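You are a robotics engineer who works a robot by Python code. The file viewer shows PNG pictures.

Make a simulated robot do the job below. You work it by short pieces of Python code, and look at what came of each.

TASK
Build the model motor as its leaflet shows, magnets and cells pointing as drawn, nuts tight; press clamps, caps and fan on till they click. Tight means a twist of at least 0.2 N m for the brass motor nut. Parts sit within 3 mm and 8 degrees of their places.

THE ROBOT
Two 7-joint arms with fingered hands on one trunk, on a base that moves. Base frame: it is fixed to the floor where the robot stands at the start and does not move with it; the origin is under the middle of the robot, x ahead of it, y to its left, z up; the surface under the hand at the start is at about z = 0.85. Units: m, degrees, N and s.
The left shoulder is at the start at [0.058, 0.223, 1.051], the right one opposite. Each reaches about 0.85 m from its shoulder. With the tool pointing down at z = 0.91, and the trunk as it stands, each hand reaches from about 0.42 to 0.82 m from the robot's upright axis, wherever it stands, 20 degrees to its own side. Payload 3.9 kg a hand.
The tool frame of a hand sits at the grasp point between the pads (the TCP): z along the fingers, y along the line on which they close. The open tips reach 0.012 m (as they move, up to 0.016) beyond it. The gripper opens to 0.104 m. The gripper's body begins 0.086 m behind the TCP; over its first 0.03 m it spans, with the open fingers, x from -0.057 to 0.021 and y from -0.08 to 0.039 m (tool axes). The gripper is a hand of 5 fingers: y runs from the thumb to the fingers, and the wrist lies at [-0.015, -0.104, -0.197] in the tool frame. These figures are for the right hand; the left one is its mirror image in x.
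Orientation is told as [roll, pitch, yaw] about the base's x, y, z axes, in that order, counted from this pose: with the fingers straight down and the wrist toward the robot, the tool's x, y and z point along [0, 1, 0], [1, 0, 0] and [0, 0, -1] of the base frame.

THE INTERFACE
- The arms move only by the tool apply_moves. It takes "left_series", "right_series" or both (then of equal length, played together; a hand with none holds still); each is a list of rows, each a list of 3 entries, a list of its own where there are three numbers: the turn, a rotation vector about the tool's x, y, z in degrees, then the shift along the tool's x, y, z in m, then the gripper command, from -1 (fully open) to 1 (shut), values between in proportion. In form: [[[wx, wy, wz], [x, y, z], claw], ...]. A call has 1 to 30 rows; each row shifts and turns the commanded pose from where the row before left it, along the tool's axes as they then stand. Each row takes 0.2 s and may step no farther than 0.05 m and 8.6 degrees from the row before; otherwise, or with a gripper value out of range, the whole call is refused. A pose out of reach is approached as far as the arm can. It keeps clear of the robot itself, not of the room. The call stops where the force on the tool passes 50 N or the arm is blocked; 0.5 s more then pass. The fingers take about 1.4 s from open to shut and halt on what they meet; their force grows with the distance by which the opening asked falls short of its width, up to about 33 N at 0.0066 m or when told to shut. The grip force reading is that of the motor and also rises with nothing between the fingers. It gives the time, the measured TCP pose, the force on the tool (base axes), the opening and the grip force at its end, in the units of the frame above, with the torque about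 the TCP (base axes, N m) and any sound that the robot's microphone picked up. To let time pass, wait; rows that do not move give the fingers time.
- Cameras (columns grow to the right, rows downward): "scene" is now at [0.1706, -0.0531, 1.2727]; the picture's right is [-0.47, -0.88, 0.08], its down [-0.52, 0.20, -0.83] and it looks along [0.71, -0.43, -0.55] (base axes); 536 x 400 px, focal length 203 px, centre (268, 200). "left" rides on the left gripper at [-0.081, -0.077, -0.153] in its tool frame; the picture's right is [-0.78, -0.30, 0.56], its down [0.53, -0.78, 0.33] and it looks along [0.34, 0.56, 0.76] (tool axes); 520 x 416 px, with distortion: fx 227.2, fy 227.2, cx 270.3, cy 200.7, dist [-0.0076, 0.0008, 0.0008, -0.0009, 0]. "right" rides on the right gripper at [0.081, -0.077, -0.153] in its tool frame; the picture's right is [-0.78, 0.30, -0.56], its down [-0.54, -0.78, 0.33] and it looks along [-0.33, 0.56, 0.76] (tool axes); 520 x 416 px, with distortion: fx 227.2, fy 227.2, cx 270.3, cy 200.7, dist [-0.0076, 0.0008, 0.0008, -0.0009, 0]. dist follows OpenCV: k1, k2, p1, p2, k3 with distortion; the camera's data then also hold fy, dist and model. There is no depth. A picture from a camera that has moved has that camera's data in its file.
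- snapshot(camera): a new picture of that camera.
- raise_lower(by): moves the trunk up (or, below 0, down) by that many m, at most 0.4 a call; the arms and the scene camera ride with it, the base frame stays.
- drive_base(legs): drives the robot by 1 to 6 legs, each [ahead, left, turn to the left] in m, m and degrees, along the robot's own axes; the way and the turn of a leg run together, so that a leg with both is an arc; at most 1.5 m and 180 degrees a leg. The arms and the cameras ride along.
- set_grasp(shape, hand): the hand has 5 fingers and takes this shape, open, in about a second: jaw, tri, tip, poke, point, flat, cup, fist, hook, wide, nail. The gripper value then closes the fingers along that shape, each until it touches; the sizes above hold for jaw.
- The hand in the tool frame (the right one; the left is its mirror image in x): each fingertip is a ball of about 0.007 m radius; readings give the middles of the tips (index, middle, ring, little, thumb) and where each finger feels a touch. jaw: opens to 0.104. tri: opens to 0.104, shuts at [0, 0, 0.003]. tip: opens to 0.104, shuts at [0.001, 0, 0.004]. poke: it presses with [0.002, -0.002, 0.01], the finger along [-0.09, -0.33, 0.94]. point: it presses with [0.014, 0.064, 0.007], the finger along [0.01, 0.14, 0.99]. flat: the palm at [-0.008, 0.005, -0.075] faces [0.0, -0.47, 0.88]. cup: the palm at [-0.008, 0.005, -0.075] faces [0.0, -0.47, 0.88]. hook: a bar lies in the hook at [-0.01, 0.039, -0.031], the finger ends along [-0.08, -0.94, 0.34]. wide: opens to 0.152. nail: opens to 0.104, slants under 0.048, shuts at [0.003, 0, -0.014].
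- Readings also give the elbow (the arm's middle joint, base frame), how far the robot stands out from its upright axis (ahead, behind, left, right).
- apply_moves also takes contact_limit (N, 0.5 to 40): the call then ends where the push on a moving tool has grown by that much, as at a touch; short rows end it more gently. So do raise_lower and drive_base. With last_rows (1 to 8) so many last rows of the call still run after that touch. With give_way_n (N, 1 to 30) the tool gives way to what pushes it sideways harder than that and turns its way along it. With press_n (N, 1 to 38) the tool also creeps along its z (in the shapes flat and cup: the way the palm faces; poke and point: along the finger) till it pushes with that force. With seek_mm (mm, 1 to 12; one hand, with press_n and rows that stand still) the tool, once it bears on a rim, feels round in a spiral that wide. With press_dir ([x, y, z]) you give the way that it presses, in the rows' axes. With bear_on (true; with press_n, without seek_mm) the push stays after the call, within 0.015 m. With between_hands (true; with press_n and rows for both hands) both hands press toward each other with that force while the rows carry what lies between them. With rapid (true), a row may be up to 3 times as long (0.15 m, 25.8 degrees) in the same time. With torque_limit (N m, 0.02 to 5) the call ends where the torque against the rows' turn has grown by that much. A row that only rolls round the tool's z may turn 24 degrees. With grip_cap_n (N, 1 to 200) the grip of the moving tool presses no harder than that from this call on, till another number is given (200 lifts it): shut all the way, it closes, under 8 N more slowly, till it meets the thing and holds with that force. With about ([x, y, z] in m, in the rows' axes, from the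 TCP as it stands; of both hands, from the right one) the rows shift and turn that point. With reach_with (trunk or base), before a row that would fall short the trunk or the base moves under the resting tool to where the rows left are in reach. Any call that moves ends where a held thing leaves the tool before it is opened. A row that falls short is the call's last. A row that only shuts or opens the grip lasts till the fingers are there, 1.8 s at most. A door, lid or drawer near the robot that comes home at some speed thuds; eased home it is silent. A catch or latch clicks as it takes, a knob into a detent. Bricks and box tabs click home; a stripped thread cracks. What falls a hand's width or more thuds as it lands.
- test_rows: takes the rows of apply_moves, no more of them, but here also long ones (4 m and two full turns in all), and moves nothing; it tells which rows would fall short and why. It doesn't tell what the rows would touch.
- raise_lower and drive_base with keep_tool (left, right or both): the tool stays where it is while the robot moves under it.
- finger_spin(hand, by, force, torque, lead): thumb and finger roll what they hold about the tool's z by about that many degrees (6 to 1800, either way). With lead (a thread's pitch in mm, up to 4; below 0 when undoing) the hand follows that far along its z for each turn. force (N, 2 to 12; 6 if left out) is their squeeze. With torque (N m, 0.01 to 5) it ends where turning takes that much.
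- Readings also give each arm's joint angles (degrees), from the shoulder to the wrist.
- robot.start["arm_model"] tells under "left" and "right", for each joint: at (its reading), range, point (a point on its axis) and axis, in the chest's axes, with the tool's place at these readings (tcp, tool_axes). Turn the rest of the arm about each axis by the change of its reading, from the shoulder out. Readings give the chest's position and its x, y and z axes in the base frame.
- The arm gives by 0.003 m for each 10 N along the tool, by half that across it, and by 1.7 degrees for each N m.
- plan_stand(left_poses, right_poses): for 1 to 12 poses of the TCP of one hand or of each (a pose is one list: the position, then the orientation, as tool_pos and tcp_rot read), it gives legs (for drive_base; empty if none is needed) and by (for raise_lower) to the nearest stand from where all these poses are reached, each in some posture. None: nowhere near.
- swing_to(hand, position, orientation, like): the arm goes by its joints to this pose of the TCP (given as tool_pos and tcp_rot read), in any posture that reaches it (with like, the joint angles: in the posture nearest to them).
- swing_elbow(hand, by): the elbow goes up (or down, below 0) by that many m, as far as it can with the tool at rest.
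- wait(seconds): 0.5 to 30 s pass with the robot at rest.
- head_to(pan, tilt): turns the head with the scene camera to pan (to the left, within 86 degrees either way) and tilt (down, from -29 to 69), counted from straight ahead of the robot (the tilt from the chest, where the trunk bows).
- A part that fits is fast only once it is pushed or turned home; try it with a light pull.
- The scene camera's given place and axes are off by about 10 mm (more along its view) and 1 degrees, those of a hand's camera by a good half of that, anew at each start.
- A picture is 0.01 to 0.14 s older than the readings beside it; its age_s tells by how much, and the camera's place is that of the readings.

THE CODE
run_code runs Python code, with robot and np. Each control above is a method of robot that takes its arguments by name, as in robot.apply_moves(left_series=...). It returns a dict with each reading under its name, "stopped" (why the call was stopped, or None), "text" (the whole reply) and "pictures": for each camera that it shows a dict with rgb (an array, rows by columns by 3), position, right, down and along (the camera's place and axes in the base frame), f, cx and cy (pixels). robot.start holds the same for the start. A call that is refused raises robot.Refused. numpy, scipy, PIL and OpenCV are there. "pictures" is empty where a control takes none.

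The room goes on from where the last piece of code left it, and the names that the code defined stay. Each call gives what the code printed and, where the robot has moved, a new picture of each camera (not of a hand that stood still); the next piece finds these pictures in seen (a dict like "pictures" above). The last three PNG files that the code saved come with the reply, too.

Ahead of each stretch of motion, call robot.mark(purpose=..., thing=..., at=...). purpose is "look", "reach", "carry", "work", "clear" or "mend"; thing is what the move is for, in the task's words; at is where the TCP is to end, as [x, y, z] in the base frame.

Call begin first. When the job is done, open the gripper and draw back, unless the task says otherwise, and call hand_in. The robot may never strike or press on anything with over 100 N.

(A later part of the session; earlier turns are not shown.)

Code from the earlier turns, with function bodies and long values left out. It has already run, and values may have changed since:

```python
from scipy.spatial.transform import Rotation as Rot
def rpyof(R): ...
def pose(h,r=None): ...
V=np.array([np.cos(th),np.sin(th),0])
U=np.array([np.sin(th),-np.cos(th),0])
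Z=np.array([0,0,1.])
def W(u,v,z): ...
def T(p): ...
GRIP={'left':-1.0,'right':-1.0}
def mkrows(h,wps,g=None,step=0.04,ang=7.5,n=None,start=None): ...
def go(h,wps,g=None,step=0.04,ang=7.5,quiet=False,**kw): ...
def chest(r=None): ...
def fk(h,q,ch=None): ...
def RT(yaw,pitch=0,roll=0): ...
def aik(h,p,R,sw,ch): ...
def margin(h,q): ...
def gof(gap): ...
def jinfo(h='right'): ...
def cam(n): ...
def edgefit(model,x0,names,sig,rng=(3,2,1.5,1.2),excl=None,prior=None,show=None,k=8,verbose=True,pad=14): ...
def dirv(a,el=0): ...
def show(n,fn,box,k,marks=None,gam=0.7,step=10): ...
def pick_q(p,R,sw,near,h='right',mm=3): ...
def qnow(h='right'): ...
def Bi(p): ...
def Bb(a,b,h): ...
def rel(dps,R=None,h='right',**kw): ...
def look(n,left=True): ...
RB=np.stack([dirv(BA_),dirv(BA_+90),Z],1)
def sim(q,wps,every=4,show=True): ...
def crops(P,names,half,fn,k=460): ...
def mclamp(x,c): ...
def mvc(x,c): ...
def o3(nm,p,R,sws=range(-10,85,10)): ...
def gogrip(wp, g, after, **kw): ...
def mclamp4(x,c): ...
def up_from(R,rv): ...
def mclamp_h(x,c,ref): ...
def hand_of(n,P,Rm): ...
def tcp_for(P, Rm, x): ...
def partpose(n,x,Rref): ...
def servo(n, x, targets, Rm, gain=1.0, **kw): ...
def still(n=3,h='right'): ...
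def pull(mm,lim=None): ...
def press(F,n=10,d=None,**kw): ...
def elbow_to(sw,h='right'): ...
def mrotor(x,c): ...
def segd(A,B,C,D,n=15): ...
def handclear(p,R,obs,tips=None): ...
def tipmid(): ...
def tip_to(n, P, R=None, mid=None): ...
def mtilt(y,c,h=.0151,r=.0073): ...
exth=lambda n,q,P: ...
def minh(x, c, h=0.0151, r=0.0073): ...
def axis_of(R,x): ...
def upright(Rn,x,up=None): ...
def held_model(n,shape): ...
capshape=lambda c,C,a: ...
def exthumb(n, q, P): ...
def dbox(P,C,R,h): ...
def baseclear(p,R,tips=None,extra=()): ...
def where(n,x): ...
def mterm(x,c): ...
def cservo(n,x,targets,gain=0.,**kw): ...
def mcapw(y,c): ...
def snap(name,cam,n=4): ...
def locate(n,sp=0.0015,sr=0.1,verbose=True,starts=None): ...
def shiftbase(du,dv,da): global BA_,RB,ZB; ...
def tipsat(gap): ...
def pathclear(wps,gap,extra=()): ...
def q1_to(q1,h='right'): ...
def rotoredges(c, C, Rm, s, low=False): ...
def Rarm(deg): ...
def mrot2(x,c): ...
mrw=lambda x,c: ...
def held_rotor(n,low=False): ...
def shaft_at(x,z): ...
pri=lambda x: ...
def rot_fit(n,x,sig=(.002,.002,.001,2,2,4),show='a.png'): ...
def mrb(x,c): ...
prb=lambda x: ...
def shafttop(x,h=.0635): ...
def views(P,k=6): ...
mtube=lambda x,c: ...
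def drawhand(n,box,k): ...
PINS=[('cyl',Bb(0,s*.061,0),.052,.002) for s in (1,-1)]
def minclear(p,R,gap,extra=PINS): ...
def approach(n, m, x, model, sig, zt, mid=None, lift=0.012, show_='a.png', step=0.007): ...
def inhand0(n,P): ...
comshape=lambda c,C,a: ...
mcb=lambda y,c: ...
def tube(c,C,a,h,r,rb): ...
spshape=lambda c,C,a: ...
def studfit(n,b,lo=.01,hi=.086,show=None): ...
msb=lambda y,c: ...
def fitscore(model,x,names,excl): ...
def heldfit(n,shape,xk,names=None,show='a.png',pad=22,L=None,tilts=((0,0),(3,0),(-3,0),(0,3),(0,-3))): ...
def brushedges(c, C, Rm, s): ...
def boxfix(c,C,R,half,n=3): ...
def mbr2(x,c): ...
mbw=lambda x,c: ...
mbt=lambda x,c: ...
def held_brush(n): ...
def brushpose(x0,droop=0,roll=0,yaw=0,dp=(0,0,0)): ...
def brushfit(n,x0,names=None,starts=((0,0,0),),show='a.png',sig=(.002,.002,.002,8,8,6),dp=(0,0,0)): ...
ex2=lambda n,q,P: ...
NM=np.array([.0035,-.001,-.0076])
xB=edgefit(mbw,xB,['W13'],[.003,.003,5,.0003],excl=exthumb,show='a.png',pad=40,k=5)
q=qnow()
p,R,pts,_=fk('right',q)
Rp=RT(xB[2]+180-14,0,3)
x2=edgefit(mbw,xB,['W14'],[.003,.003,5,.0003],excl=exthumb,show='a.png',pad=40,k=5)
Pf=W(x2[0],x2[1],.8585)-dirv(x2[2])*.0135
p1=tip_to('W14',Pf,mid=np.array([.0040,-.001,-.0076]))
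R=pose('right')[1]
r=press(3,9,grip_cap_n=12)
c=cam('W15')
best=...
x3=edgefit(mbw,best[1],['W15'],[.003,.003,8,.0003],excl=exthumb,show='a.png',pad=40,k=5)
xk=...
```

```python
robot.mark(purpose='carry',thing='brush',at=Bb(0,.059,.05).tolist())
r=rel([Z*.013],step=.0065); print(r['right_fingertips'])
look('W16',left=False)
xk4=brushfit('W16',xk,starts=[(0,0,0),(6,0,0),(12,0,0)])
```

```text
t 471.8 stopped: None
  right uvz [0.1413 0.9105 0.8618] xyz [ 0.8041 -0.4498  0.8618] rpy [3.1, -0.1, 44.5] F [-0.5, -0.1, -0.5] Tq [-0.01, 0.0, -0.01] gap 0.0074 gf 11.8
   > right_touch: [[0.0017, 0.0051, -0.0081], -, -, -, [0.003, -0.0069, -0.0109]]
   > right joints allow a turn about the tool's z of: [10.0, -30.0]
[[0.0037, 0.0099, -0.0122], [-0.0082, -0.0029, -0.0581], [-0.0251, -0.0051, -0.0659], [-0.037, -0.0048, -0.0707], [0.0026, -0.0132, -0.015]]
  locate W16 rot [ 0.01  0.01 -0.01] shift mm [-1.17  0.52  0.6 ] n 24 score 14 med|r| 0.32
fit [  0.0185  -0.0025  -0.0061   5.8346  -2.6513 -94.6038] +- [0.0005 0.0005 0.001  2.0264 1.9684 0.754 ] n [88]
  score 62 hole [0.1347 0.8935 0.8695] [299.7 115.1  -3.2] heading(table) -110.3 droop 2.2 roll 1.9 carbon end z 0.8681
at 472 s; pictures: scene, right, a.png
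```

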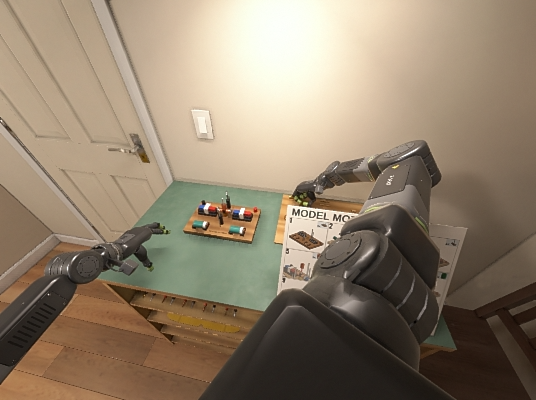

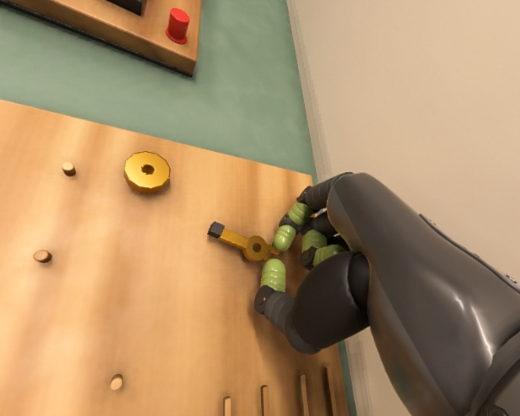

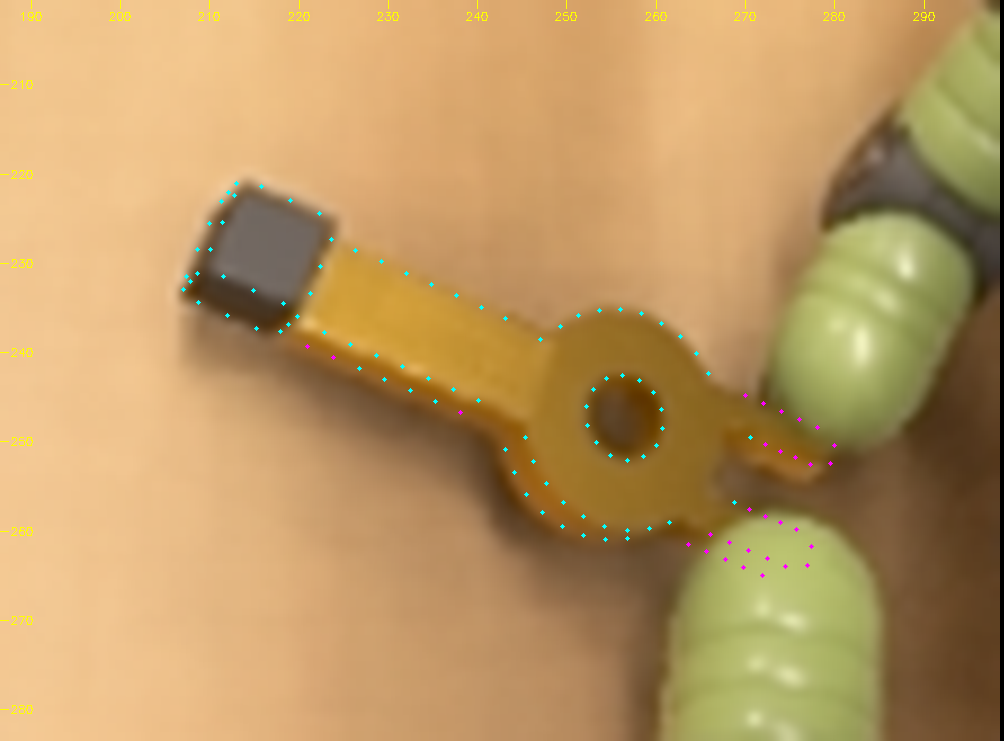

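```python
jinfo('right'); p,R=pose('right'); c=cam('W16')
xkB=xk.copy(); xkB[3:6]=(xk[3:6]*2+xk4[3:6])/3; xkB[:3]=(xk[:3]+xk4[:3])/2
RmB=np.c_[-RB[:,1],RB[:,0],RB[:,2]]; print(np.linalg.det(RmB))
ph,Rh=tcp_for(Bb(0,.046,.102),RmB,xkB); print(T(ph),rpyof(Rh))
pU=p+Z*.045-V*.02
q=sim(qnow(),[(pU,R)],show=False)
for sw in (56,60,64):
    q0=pick_q(pU,R,sw,q,'right',0); print(sw,q0.round())
    q2=sim(q0,[(W(.06,.86,1.0),RT(75,0,3)),(ph+Z*.025+U*.05,Rh),(ph,Rh),(ph-Z*.057,Rh)],every=4)
```

```text
joints [35.7, 89.4, -78.7, 61.5, 162.0, -32.9, -74.2] sw 51 clear 67 tips [[0.0037, 0.0099, -0.0122], [-0.0082, -0.0029, -0.0581], [-0.0251, -0.0051, -0.0659], [-0.037, -0.0048, -0.0707], [0.0026, -0.0132, -0.015]] trunk [-0.368, 0.024]
0.9999999999999998
[-0.1653  0.838   0.9672] [ 3.8825 -0.8008 65.608 ]
   err 0.0001 min leaf 73 wall 35 margin 3 end [ 36  97 -77  72 156 -31 -66] sw 52
56 [ 54.  97. -91.  72. 150. -32. -63.]
   [0.078 0.867 0.979] yaw   73 [ 54  98 -75  81 127 -41 -44] sw 71 leaf 100 wall 72
   [-0.024  0.849  0.996] yaw   80 [ 58  85 -66  78 113 -50 -35] sw 85 leaf 66 wall 89
   [-0.135  0.838  0.982] yaw   86 [ 64  67 -65  64 104 -56 -35] sw 96 leaf 33 wall 87
   [-0.165  0.838  0.91 ] yaw   86 [ 60  57 -65  53 106 -50 -42] sw 96 leaf 3 wall 87
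   err 0.0001 min leaf 3 wall 52 margin 19 end [ 60  57 -65  53 106 -50 -42] sw 96
60 [  72.   97. -106.   72.  143.  -33.  -59.]
   [0.078 0.867 0.979] yaw   73 [ 73  98 -91  81 123 -44 -42] sw 75 leaf 89 wall 72
   [-0.024  0.849  0.996] yaw   80 [ 75  86 -85  78 115 -49 -35] sw 83 leaf 73 wall 89
   [-0.135  0.838  0.982] yaw   86 [ 77  68 -85  64 114 -51 -37] sw 86 leaf 56 wall 87
   [-0.165  0.838  0.91 ] yaw   86 [ 69  59 -84  53 118 -45 -44] sw 84 leaf 25 wall 87
   err 0.0001 min leaf 25 wall 52 margin 25 end [ 69  59 -84  53 118 -45 -44] sw 84
64 [  88.   98. -118.   72.  137.  -35.  -55.]
   [0.078 0.867 0.979] yaw   73 [  89   98 -103   81  119  -46  -40] sw 78 leaf 78 wall 72
   [-0.024  0.849  0.996] yaw   80 [  90   86 -101   78  117  -48  -36] sw 81 leaf 78 wall 89
   [-0.135  0.838  0.982] yaw   86 [  87   68 -100   64  122  -47  -39] sw 79 leaf 72 wall 87
   [-0.165  0.838  0.91 ] yaw   86 [ 76  59 -98  53 129 -42 -48] sw 75 leaf 41 wall 87
   err 0.0001 min leaf 41 wall 52 margin 31 end [ 76  59 -98  53 129 -42 -48] sw 75
at 472 s; pictures: none, as the robot has not moved
```

```python
r=go('right',[(pU,R)],step=.012)
r=elbow_to(63)
look('W17',left=False)
xk5=brushfit('W17',xk4,starts=[(0,0,0),(6,0,0),(12,0,0)]); print(r['right_touch'] if 'right_touch' in r else '')
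```

```text
t 473.5 stopped: None
  right uvz [0.1407 0.8889 0.9082] xyz [ 0.7841 -0.4417  0.9082] rpy [3.1, -0.1, 44.5] F [-0.4, -0.5, 0.0] Tq [0.03, -0.03, 0.01] gap 0.0073 gf 12.2
   > right_touch: [[0.0027, 0.0051, -0.008], -, -, -, [0.0039, -0.0075, -0.0102]]
   > right joints allow a turn about the tool's z of: [10.0, -60.0]
  elbow by -0.027 [  86.   98. -118.   73.  138.  -34.  -56.]
t 475.2 stopped: None
  right uvz [0.1405 0.8894 0.9068] xyz [ 0.7846 -0.4417  0.9068] rpy [3.1, -0.2, 44.5] F [0.3, -0.4, 0.0] Tq [-0.02, 0.03, -0.01] gap 0.0073 gf 12.3
   > right_touch: [[0.0023, 0.0051, -0.0086], -, -, -, [0.0045, -0.0079, -0.0092]]
  joints [80.2, 97.5, -113.2, 72.9, 141.1, -33.0, -57.7] sw 61 clear 77 tips [[0.0037, 0.0099, -0.0122], [-0.0082, -0.0029, -0.0581], [-0.025, -0.0041, -0.0662], [-0.037, -0.0048, -0.0707], [0.0026, -0.0132, -0.015]] trunk [-0.375, 0.016]
  locate W17 rot [-0.01 -0.01 -0.  ] shift mm [-1.22  1.08 -0.2 ] n 80 score 54 med|r| 0.27
fit [  0.0187  -0.003   -0.0063   5.8353  -2.6016 -95.2307] +- [0.0005 0.0005 0.0011 2.1922 2.1518 0.8555] n [87]
  score 65 hole [0.1342 0.8725 0.9139] [299.   94.1  41.1] heading(table) -109.7 droop 2.1 roll 1.8 carbon end z 0.9125
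[[0.0023, 0.0051, -0.0086], None, None, None, [0.0045, -0.0079, -0.0092]]
at 475 s; pictures: scene, right, a.png
```

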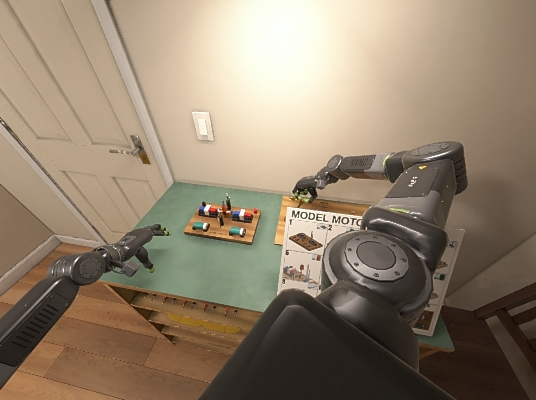

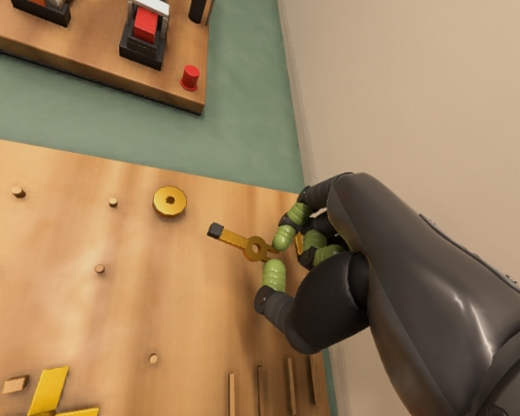

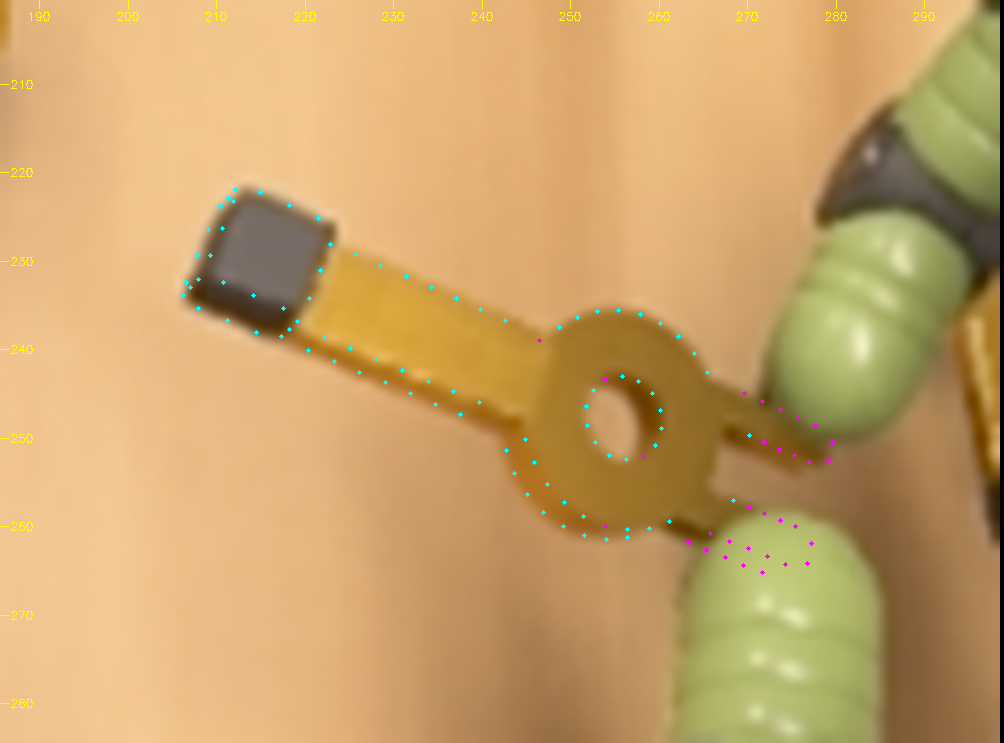

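```python
xkB=(xk4+xk5)/2
ph,Rh=tcp_for(Bb(0,.046,.104),RmB,xkB); ph=ph-(cam('W17')['p']-pose('right')[0])*.5
wps=[(W(.06,.86,.995),RT(75,0,3)),(ph+Z*.022+U*.05,Rh),(ph+Z*.006,Rh),(ph,Rh)]
q=sim(qnow(),wps,show=False)
r=go('right',wps,step=.025,ang=5); jinfo('right')
look('W18')
xk6=brushfit('W18',xkB,names=['W18','W18l'],starts=[(0,0,0),(5,0,0)])
xs=studfit('W18',.046,lo=.05,show='b.png')
```

```text
err 0.0001 min leaf 62 wall 55 margin 27 end [ 80  62 -94  57 123 -47 -42] sw 81
t 478.8 stopped: None
  right uvz [-0.1641  0.8383  0.9687] xyz [ 0.8429 -0.1384  0.9687] rpy [5.1, -1.8, 65.3] F [-0.4, 0.3, -0.5] Tq [0.01, 0.03, 0.02] gap 0.0055 gf 12.1
   > right_touch: [[0.0021, 0.0017, -0.01], -, -, -, [0.0028, -0.0102, -0.006]]
   > right joints allow a turn about the tool's z of: [140.0, -30.0]
  joints [81.1, 62.5, -95.1, 57.7, 122.8, -46.8, -41.0] sw 80 clear 64 tips [[0.0048, 0.0067, -0.0155], [-0.0082, -0.0029, -0.0581], [-0.025, -0.0041, -0.0662], [-0.037, -0.0048, -0.0707], [0.0012, -0.0129, -0.0128]] trunk [-0.375, 0.016]
  locate W18 rot [ 0.03 -0.03  0.19] shift mm [-1.67  0.32  0.72] n 245 score 162 med|r| 0.25
  locate W18l rot [-0.06  0.05  0.09] shift mm [-0.31  1.14  0.09] n 250 score 175 med|r| 0.22
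fit [  0.0201  -0.0042  -0.0051 -13.8086 -17.7313 -92.2006] +- [0.0001 0.0001 0.0002 1.3006 1.1964 0.3017] n [97, 75]
  score 87 hole [-0.1628  0.8187  0.9761] [  1.1  45.  103.4] heading(table) -91.3 droop -2.0 roll -21.9 carbon end z 0.9774
  stud [ 0.04 45.97  2.74]
at 479 s; pictures: scene, right, a.png, b.png
```

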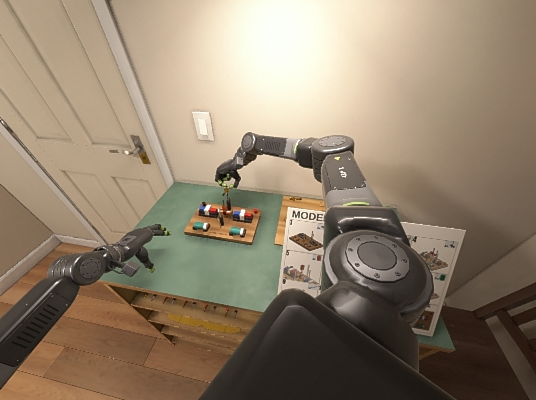

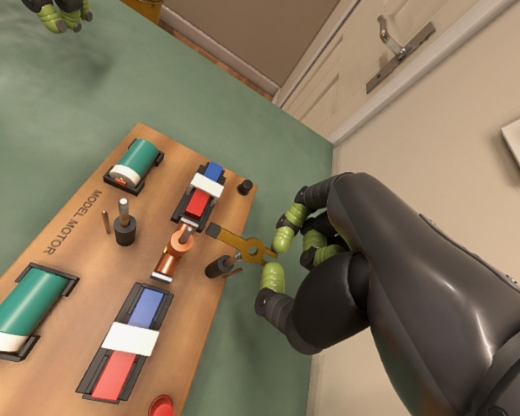

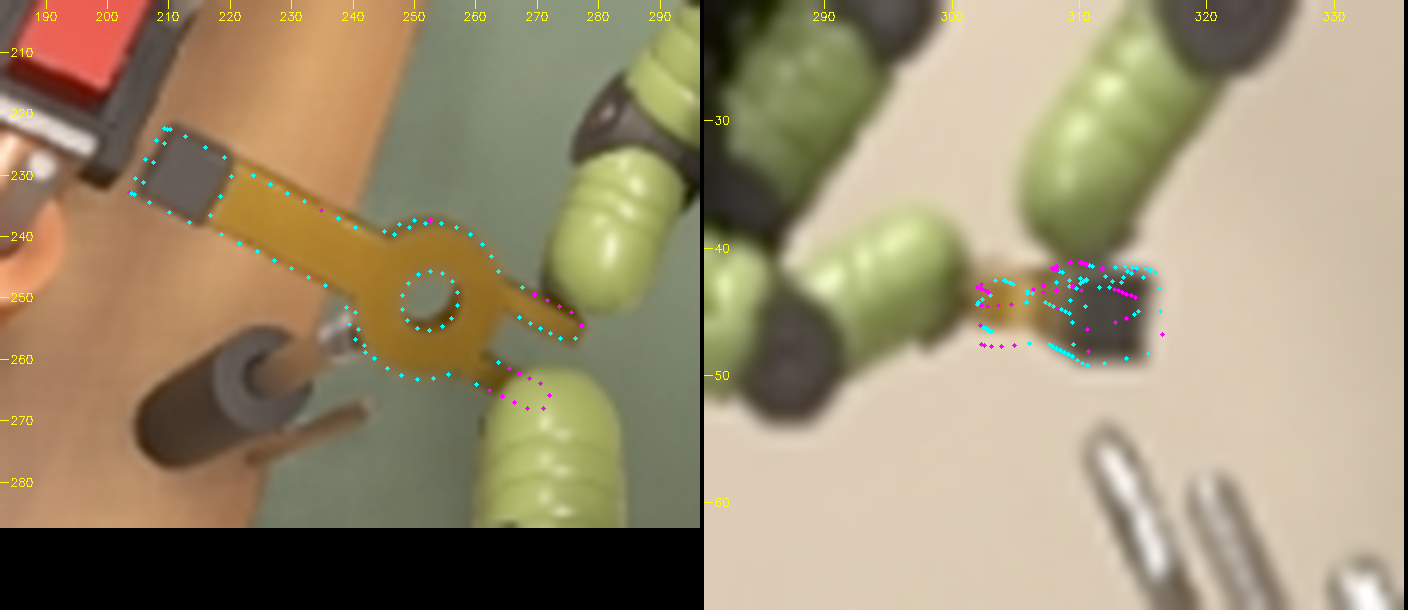

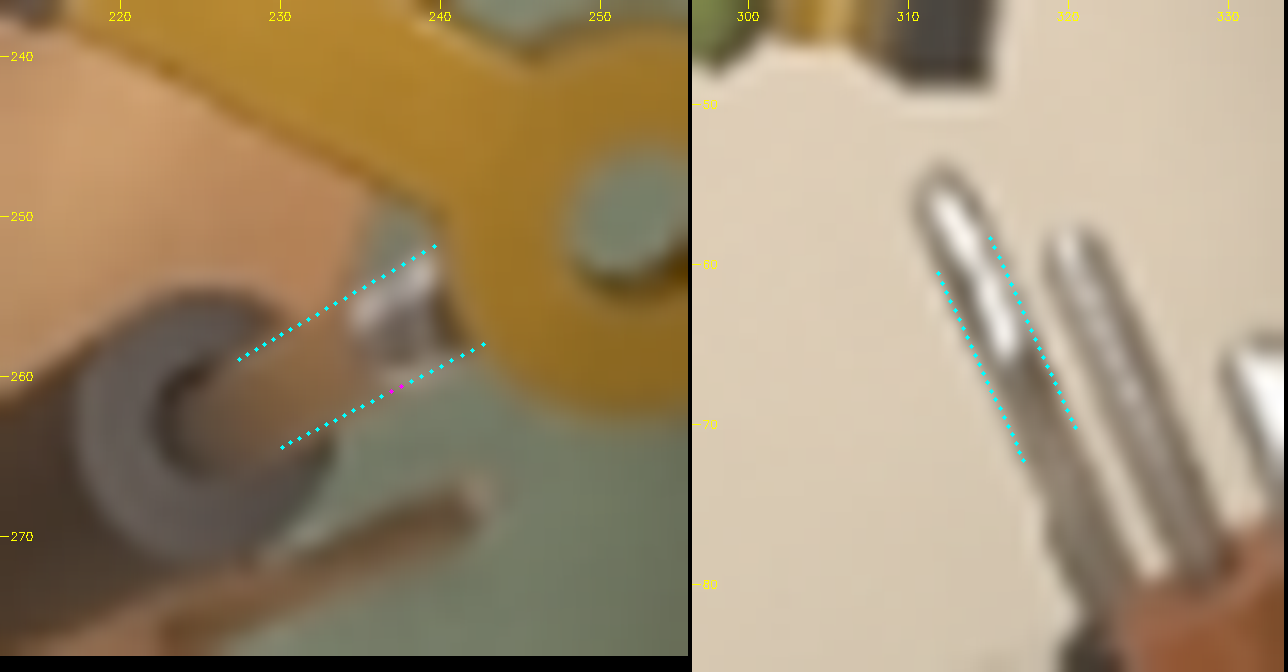

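```python
look('W19')
xk7=brushfit('W19',xk6,names=['W19','W19l'],starts=[(0,0,0),(0,-5,0),(0,5,0)])
c=cam('W19'); ph,Rh=tcp_for(Bb(0,.046,.098),RmB,xk7); print(T(ph),rpyof(Rh))
q=sim(qnow(),[(ph,Rh),(ph-Z*.053,Rh)],every=3)
print(baseclear(ph-Z*.053,Rh,extra=PINS))
```

```text
locate W19 rot [ 0.03 -0.03  0.19] shift mm [-1.69  0.31  0.68] n 246 score 162 med|r| 0.25
  locate W19l rot [-0.06  0.05  0.09] shift mm [-0.31  1.13  0.08] n 247 score 174 med|r| 0.21
fit [  0.0204  -0.0039  -0.0064 -18.5949 -23.9567 -89.3938] +- [0.0001 0.0001 0.0002 1.2699 1.1418 0.333 ] n [85, 87]
  score 103 hole [-0.163   0.8186  0.9775] [  0.9  44.9 104.8] heading(table) -93.6 droop -1.5 roll -28.9 carbon end z 0.9784
[-0.1641  0.8397  0.9622] [ 3.3603 27.0755 70.0253]
   [-0.165  0.838  0.968] yaw   88 [  85   54 -100   47  117  -59  -38] sw 78 leaf 70 wall 80
   [-0.164  0.84   0.962] yaw   90 [  85   37 -104   21  114  -74  -44] sw 74 leaf 66 wall 78
   [-0.164  0.84   0.909] yaw   90 [  79   36 -103   20  116  -70  -46] sw 72 leaf 44 wall 85
   err 0.0270 min leaf 44 wall 78 margin 2 end [  79   36 -103   20  116  -70  -46] sw 72
{12: (np.float64(3.4), 0), 13: (np.float64(-5.0), 12), 'studB': (np.float64(3.4), 14)}
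at 479 s; pictures: a.png
```

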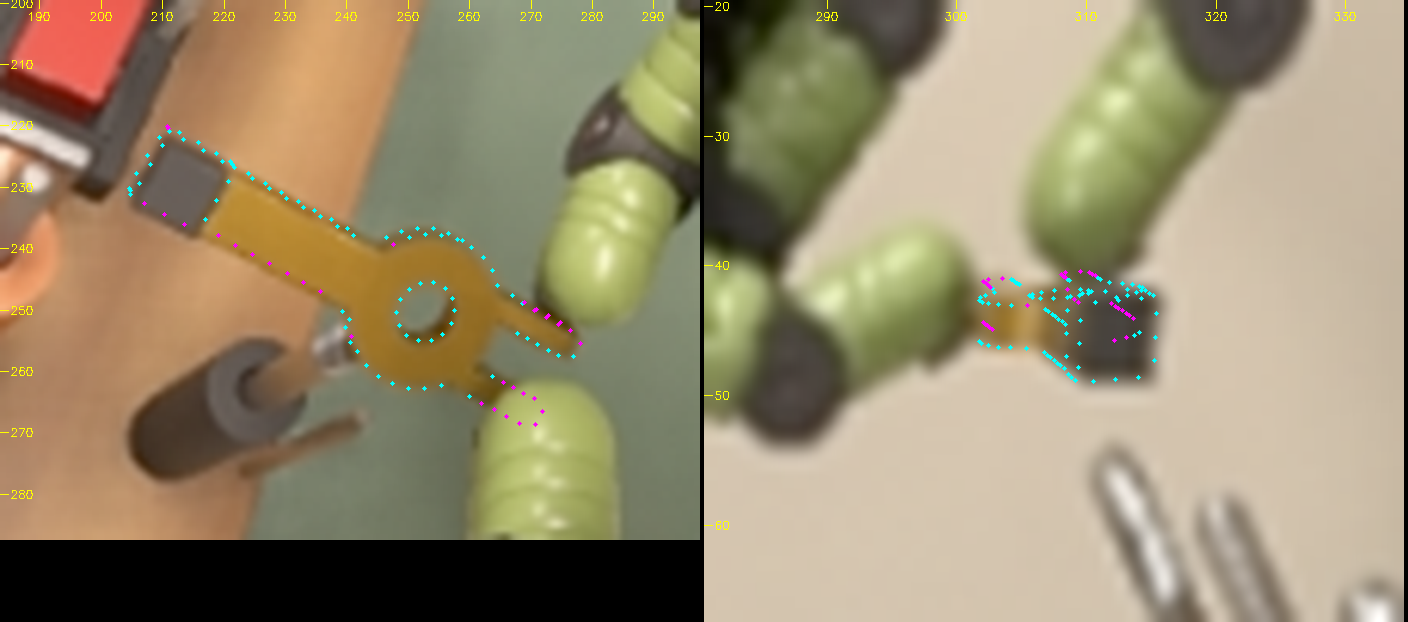

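```python
res=[]; m=held_brush('W19')
for ro in (-8,-4,0,4,8):
  for dz in (-.0007,0,.0007):
    x=edgefit(m,brushpose(xk7,0,ro,0,dp=(0,0,dz)),['W19','W19l','W18','W18l'],(.002,.002,.002,8,8,6),excl=exthumb,verbose=False,rng=(1.5,1.2,1)); Rm=up_from(c['R'],x[3:6])
    res.append((fitscore(m,x,['W19','W19l'],exthumb),x,-np.degrees(np.arcsin(Rm[2,0])),np.degrees(np.arcsin(Rm[2,1]))))
res.sort(key=lambda t:-t[0])
for s,x,d,ro in res[:6]: print(round(s),x.round(4),round(d,1),round(ro,1))
xk7=res[0][1]
for resid in (0,-4,-8):
    Rm=RmB@Rot.from_euler('x',resid,degrees=True).as_matrix(); ph,Rh=tcp_for(Bb(0,.046,.099),Rm,xk7); ph=ph-(c['p']-pose('right')[0])
    rows=mkrows('right',[(ph+Z*.004,Rh),(ph-Z*.055,Rh)],None,.01,5); print(resid,rpyof(Rh).round(1),robot.test_rows(right_series=rows)['text'].split('\n')[0][:250])
    for sw in (60,70,80): print('   ',sw,pick_q(ph,Rh,sw,qnow(),'right',0),pick_q(ph-Z*.055,Rh,sw,qnow(),'right',0))
```

```text
103 [  0.0204  -0.0039  -0.0065 -18.628  -24.0245 -89.4074] -1.5 -29.0
103 [  0.0204  -0.0039  -0.0064 -18.5738 -23.9327 -89.4389] -1.5 -28.9
103 [  0.0204  -0.0039  -0.0064 -18.4811 -23.7784 -89.4414] -1.5 -28.7
103 [  0.0204  -0.0039  -0.0064 -18.6247 -23.9551 -89.3802] -1.5 -28.9
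103 [  0.0204  -0.0039  -0.0065 -18.5566 -23.9333 -89.4047] -1.5 -28.9
102 [  0.0204  -0.0039  -0.0065 -18.3727 -23.8466 -89.4545] -1.4 -28.7
0 [ 3.4 27.1 70. ] right hand would fall short: row 12 (row 12: joint 4 at its end (1 is at the shoulder); short by 0.01 m and 0.0 degrees; the last pose is in reach with the trunk moved by -0.05 m; with reach_with the robot looks for a place from which the rows are in
    60 [  87.394    35.0463 -118.9956   19.4393  127.804   -73.2855  -46.2552] None
    70 [  85.5745   35.6931 -108.0736   19.4393  117.6872  -74.7617  -45.2687] None
    80 [ 83.6252  36.0459 -97.0626  19.4393 107.668  -76.381  -44.5709] None
-4 [ 3.4 23.1 70. ] every row is in reach
    60 [  90.2029   40.3476 -120.7672   29.4583  129.6478  -67.3772  -44.3644] [  80.5829   35.1407 -115.6472   17.5985  131.0223  -66.5548  -50.3727]
    70 [  87.2796   41.3774 -109.1552   29.4583  119.4114  -69.5534  -42.7562] [  78.8951   35.6479 -104.7773   17.5985  120.7575  -67.8434  -49.3622]
    80 [ 84.1022  41.9371 -97.3438  29.4583 109.3849 -71.9589 -41.6017] [ 77.1118  35.8857 -93.8425  17.5985 110.614  -69.2767 -48.6225]
-8 [ 3.5 19.1 70. ] every row is in reach
    60 [  92.0534   44.1449 -122.1      35.8995  131.8445  -62.4677  -44.3566] [  82.8085   40.6459 -116.9909   27.7859  132.7973  -60.5272  -48.9943]
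    70 [  88.3086   45.4422 -109.9066   35.8995  121.4276  -65.0365  -42.2287] [  79.9608   41.4789 -105.3879   27.7859  122.2882  -62.5055  -47.2662]
    80 [ 84.1873  46.1409 -97.3974  35.8995 111.3332 -67.904  -40.679 ] [ 76.9201  41.8601 -93.6339  27.7859 112.0388 -64.7251 -45.9961]
at 479 s; pictures: scene
```

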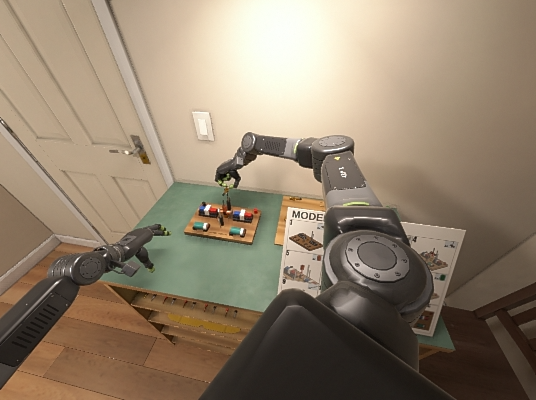

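```python
RmB4=RmB@Rot.from_euler('x',-4,degrees=True).as_matrix()
r=servo('W19',xk7,[Bb(0,.046,.099)],RmB4,ang=4); jinfo('right')
look('W20')
xk8=brushfit('W20',xk7,names=['W20','W20l'],starts=[(0,0,0),(0,-5,0),(0,5,0)])
xs=studfit('W20',.046,lo=.05)
```

```text
t 481.9 stopped: None
  right uvz [-0.1631  0.838   0.9631] xyz [ 0.8423 -0.1392  0.9631] rpy [3.6, 23.4, 69.9] F [-0.3, 0.3, 0.2] Tq [-0.01, -0.01, 0.03] gap 0.0056 gf 5.1
   > right_touch: [[0.0045, 0.0055, -0.0067], -, -, -, [0.0042, -0.0079, -0.0074]]
   > right joints allow a turn about the tool's z of: [110.0, 0.0]
  joints [85.9, 42.7, -102.0, 31.7, 112.5, -71.0, -40.4] sw 76 clear 68 tips [[0.0035, 0.0088, -0.0134], [-0.0082, -0.0029, -0.0581], [-0.0247, -0.0043, -0.0648], [-0.0365, -0.0046, -0.0701], [0.0027, -0.0123, -0.0147]] trunk [-0.375, 0.016]
  locate W20 rot [0.01 0.   0.18] shift mm [-0.58  0.89  0.64] n 246 score 171 med|r| 0.21
  locate W20l rot [-0.08  0.06  0.1 ] shift mm [-0.26  1.23 -0.05] n 247 score 171 med|r| 0.22
fit [  0.0223  -0.0031  -0.0081 -22.3921 -17.3389 -88.0634] +- [0.0003 0.0002 0.0002 1.39   1.536  0.4172] n [68, 58]
  score 63 hole [-0.1644  0.8171  0.9737] [ -0.6  43.5 101. ] heading(table) -91.9 droop -6.4 roll -1.8 carbon end z 0.9777
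  stud [ 1.26 45.31  3.57]
at 482 s; pictures: scene, right, a.png
```

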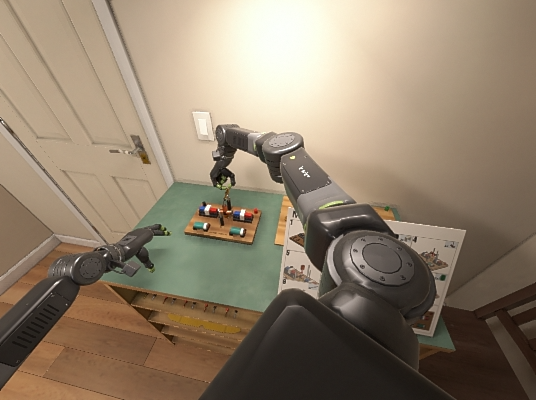

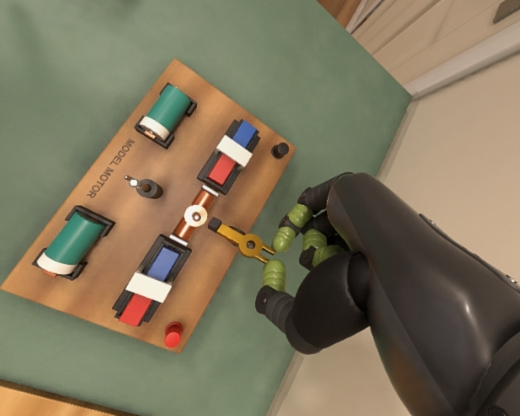

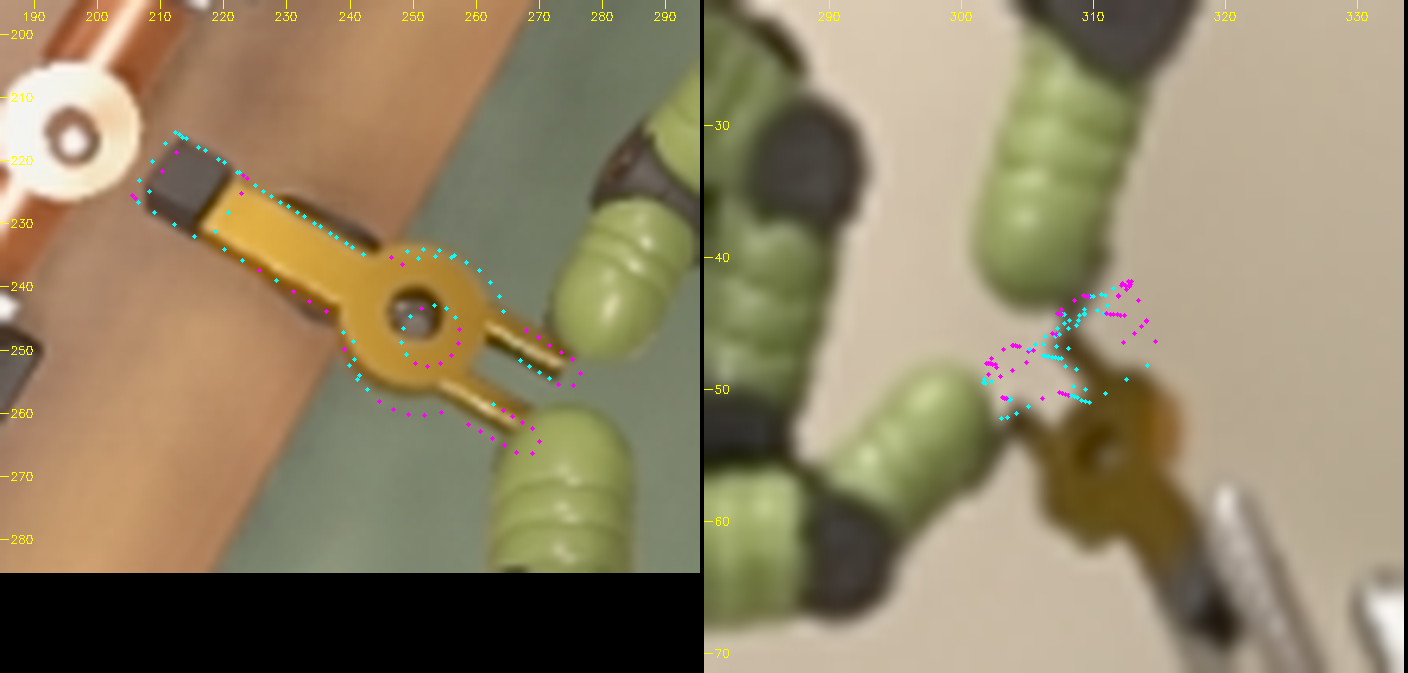

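```python
c=cam('W20'); m=held_brush('W20'); res=[]
for dr in (20,28,36,44):
  for ro in (-10,5,20,30):
    Rm=RmB@Rot.from_euler('zyx',[0,dr,ro],degrees=True).as_matrix(); pin=c['p']+c['R']@np.array([.0043,-.001,-.007]); C=pin+Rm[:,0]*.018-Rm[:,2]*.002
    x0=np.r_[c['R'].T@(C-c['p']),Rot.from_matrix(c['R'].T@Rm@np.array([[0,1,0],[1,0,0],[0,0,-1.]]).T).as_rotvec(degrees=True)]
    x=edgefit(m,x0,['W20','W20l'],(.003,.003,.003,12,12,8),excl=exthumb,verbose=False); Rm=up_from(c['R'],x[3:6])
    res.append((fitscore(m,x,['W20','W20l'],exthumb),x,-np.degrees(np.arcsin(Rm[2,0])),np.degrees(np.arcsin(Rm[2,1]))))
res.sort(key=lambda t:-t[0])
for s,x,d,ro in res[:6]: print(round(s),x.round(4),round(d,1),round(ro,1))
xk8=brushfit('W20',res[0][1],names=['W20','W20l'])
show('W20l','b.png',(275,25,345,95),13); show('W20','c.png',(190,195,300,285),9)
```

```text
137 [  0.0184   0.0012   0.0029  15.8047 -20.3774 -80.4724] 21.5 19.1
127 [  0.0184   0.0016   0.0032  11.5769 -24.4113 -80.8261] 21.3 14.0
118 [  0.0179   0.0016   0.004   20.9852 -25.5024 -76.8671] 29.0 18.0
115 [  0.0177   0.002    0.0044  19.7731 -27.1681 -76.8667] 29.2 16.2
114 [  0.0178   0.0019   0.0043  19.1318 -28.0632 -77.0308] 29.3 15.3
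111 [  0.0178   0.002    0.0042  18.4835 -28.7516 -77.3237] 29.2 14.6
fit [  0.0185   0.0011   0.0032  17.246  -17.7815 -80.368 ] +- [0.0002 0.0001 0.0002 1.2733 1.4073 0.5018] n [96, 108]
  score 146 hole [-0.1638  0.8202  0.9614] [ 0.1 46.5 88.7] heading(table) -89.6 droop 20.9 roll 21.7 carbon end z 0.9486
at 482 s; pictures: a.png, b.png, c.png
```

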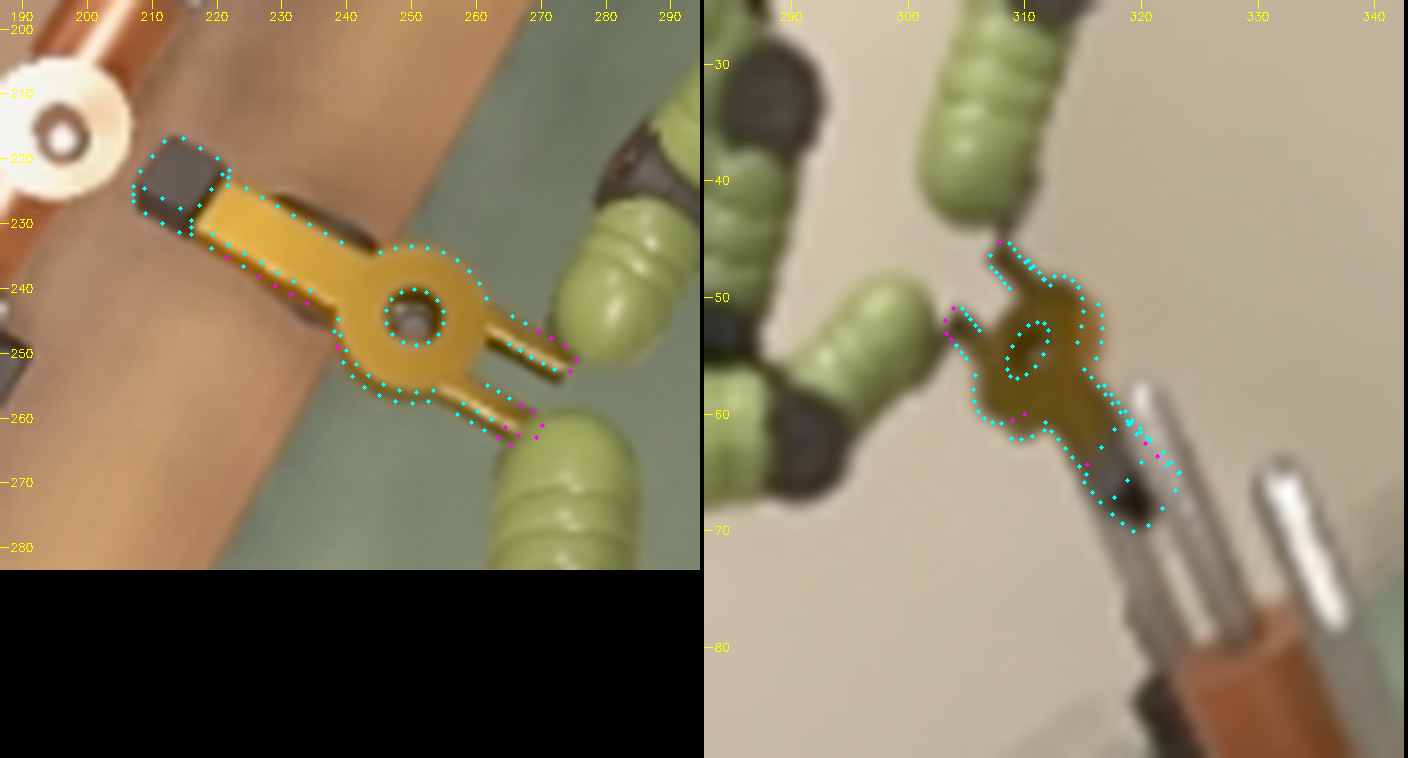

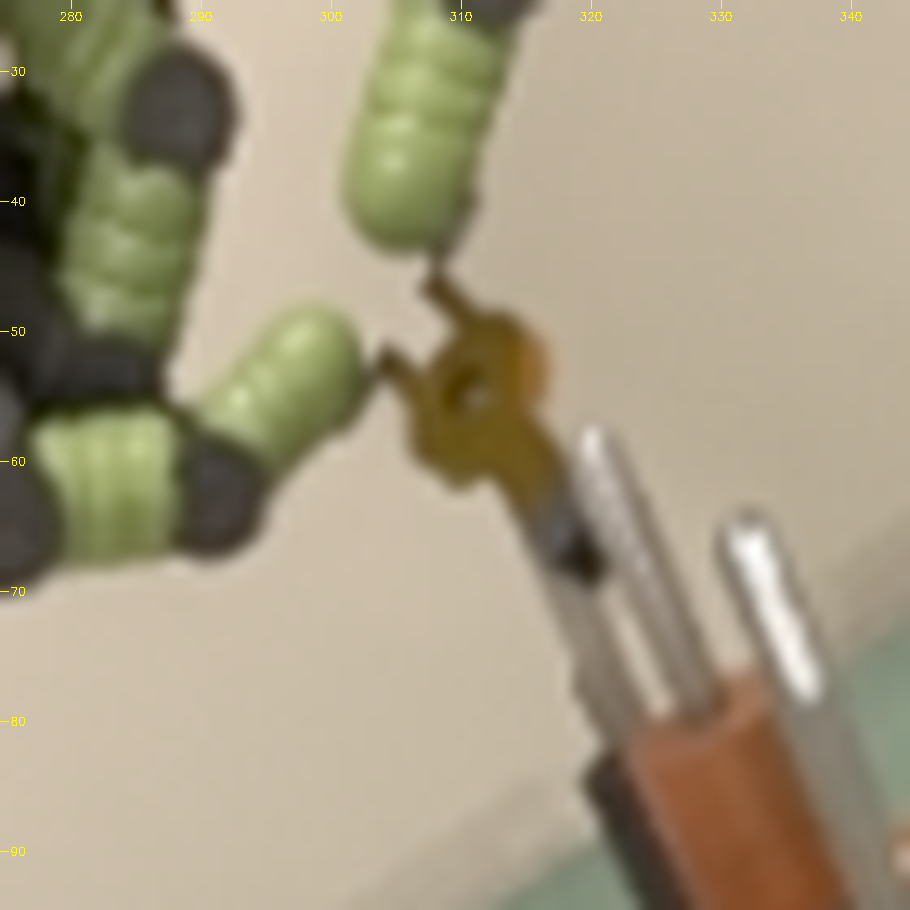

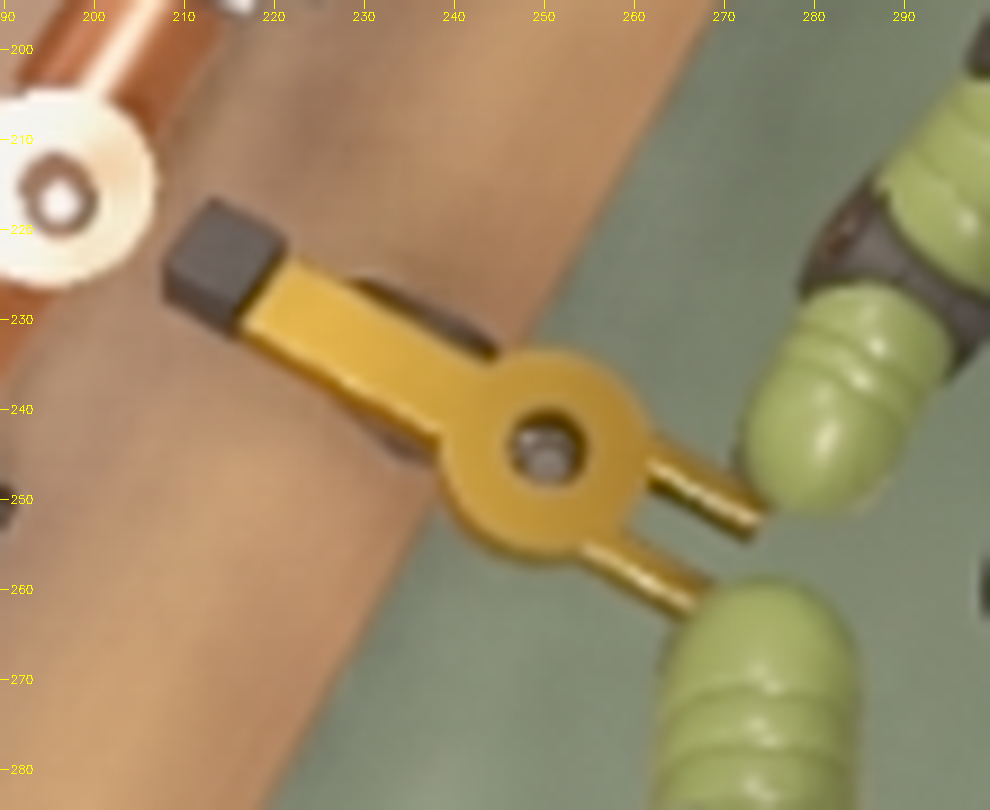

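```python
robot.mark(purpose='mend',thing='brush',at=Bb(0,.062,.085).tolist())
c=cam('W20'); p,R=pose('right'); Rm=up_from(c['R'],xk8[3:6]); H=c['p']+c['R']@xk8[:3]+Rm[:,2]*.002
PT=np.array([.0043,-.0012,-.0070]); P=c['p']+c['R']@PT
print('H',(1e3*Bi(H)).round(1),'P',(1e3*Bi(P)).round(1),'d',np.linalg.norm(P-H), 'P in brush',(1e3*Rm.T@(P-H)).round(1))
ax=(H-P)/np.linalg.norm(H-P); d=np.linalg.norm(P-H); dr0=np.degrees(np.arcsin(-ax[2]))
wps=[]
for f,hH,dr in ((.35,90.3,dr0-4),(.7,89.8,dr0-9),(.9,88.5,dr0-14)):
    Rd=Rot.from_rotvec(ax*np.radians(-21.7*f)).as_matrix()
    Hn=Bb(0,.046,hH/1e3)*f+(1-f)*(H+Z*(hH/1e3-Bi(H)[2])); hd=-(ax-ax[2]*Z); hd/=np.linalg.norm(hd); hd=hd*(1-f)+f*RB[:,1]; hd/=np.linalg.norm(hd)
    Pn=Hn+d*(hd*np.cos(np.radians(dr))+Z*np.sin(np.radians(dr)))
    wps.append((p+(Pn-Rd@c['R']@PT)-c['p'],Rd@R)); print((1e3*Bi(Pn)).round(1),rpyof(Rd@R).round(1),'brush roll',np.degrees(np.arcsin((Rd@Rm)[2,1])).round(1))
q=sim(qnow(),wps,show=False)
```

```text
H [-0.7 45.9 90.4] P [-1.3 61.4 98.2] d 0.017320453004005643 P in brush [-17.2  -0.    1.8]
[-0.9 61.9 96.9] [ 3.8 16.6 73.3] brush roll 15.0
[-0.4 62.5 95. ] [ 3.5  9.8 76.7] brush roll 8.2
[-0.1 62.9 92.2] [ 3.2  5.9 78.6] brush roll 4.3
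   err 0.0002 min leaf 57 wall 67 margin 32 end [ 80  53 -93  43 122 -61 -56] sw 82
at 482 s; pictures: none, as the robot has not moved
```

```python
r=go('right',wps[:2],step=.001,ang=2.5,grip_cap_n=6); print(r['right_fingertips'])
look('W21'); show('W21l','b.png',(275,25,345,95),13); show('W21','c.png',(190,195,300,285),9)
```

```text
t 482.7 stopped: stopped in row 3 (right hand): the held thing left the tool; the commanded pose is now the measured one
  right uvz [-0.1662  0.8392  0.9622] xyz [ 0.8445 -0.1367  0.9622] rpy [3.8, 22.2, 70.2] F [-0.6, -0.3, 0.0] Tq [0.02, -0.02, -0.02] gap 0.0002 gf 4.6
   > right joints allow a turn about the tool's z of: [120.0, 0.0]
   > stopped in row 3 (right hand): the held thing left the tool; the commanded pose is now the measured one
[[0.0037, 0.0054, -0.0131], [-0.0082, -0.0036, -0.0471], [-0.0249, -0.0071, -0.0549], [-0.0354, -0.008, -0.0611], [0.0032, -0.0066, -0.0147]]
  locate W21 rot [0.01 0.03 0.23] shift mm [0.63 0.04 0.64] n 236 score 165 med|r| 0.24
  locate W21l rot [-0.08  0.04  0.08] shift mm [0.14 0.92 0.71] n 253 score 173 med|r| 0.24
at 483 s; pictures: scene, right, b.png, c.png
```

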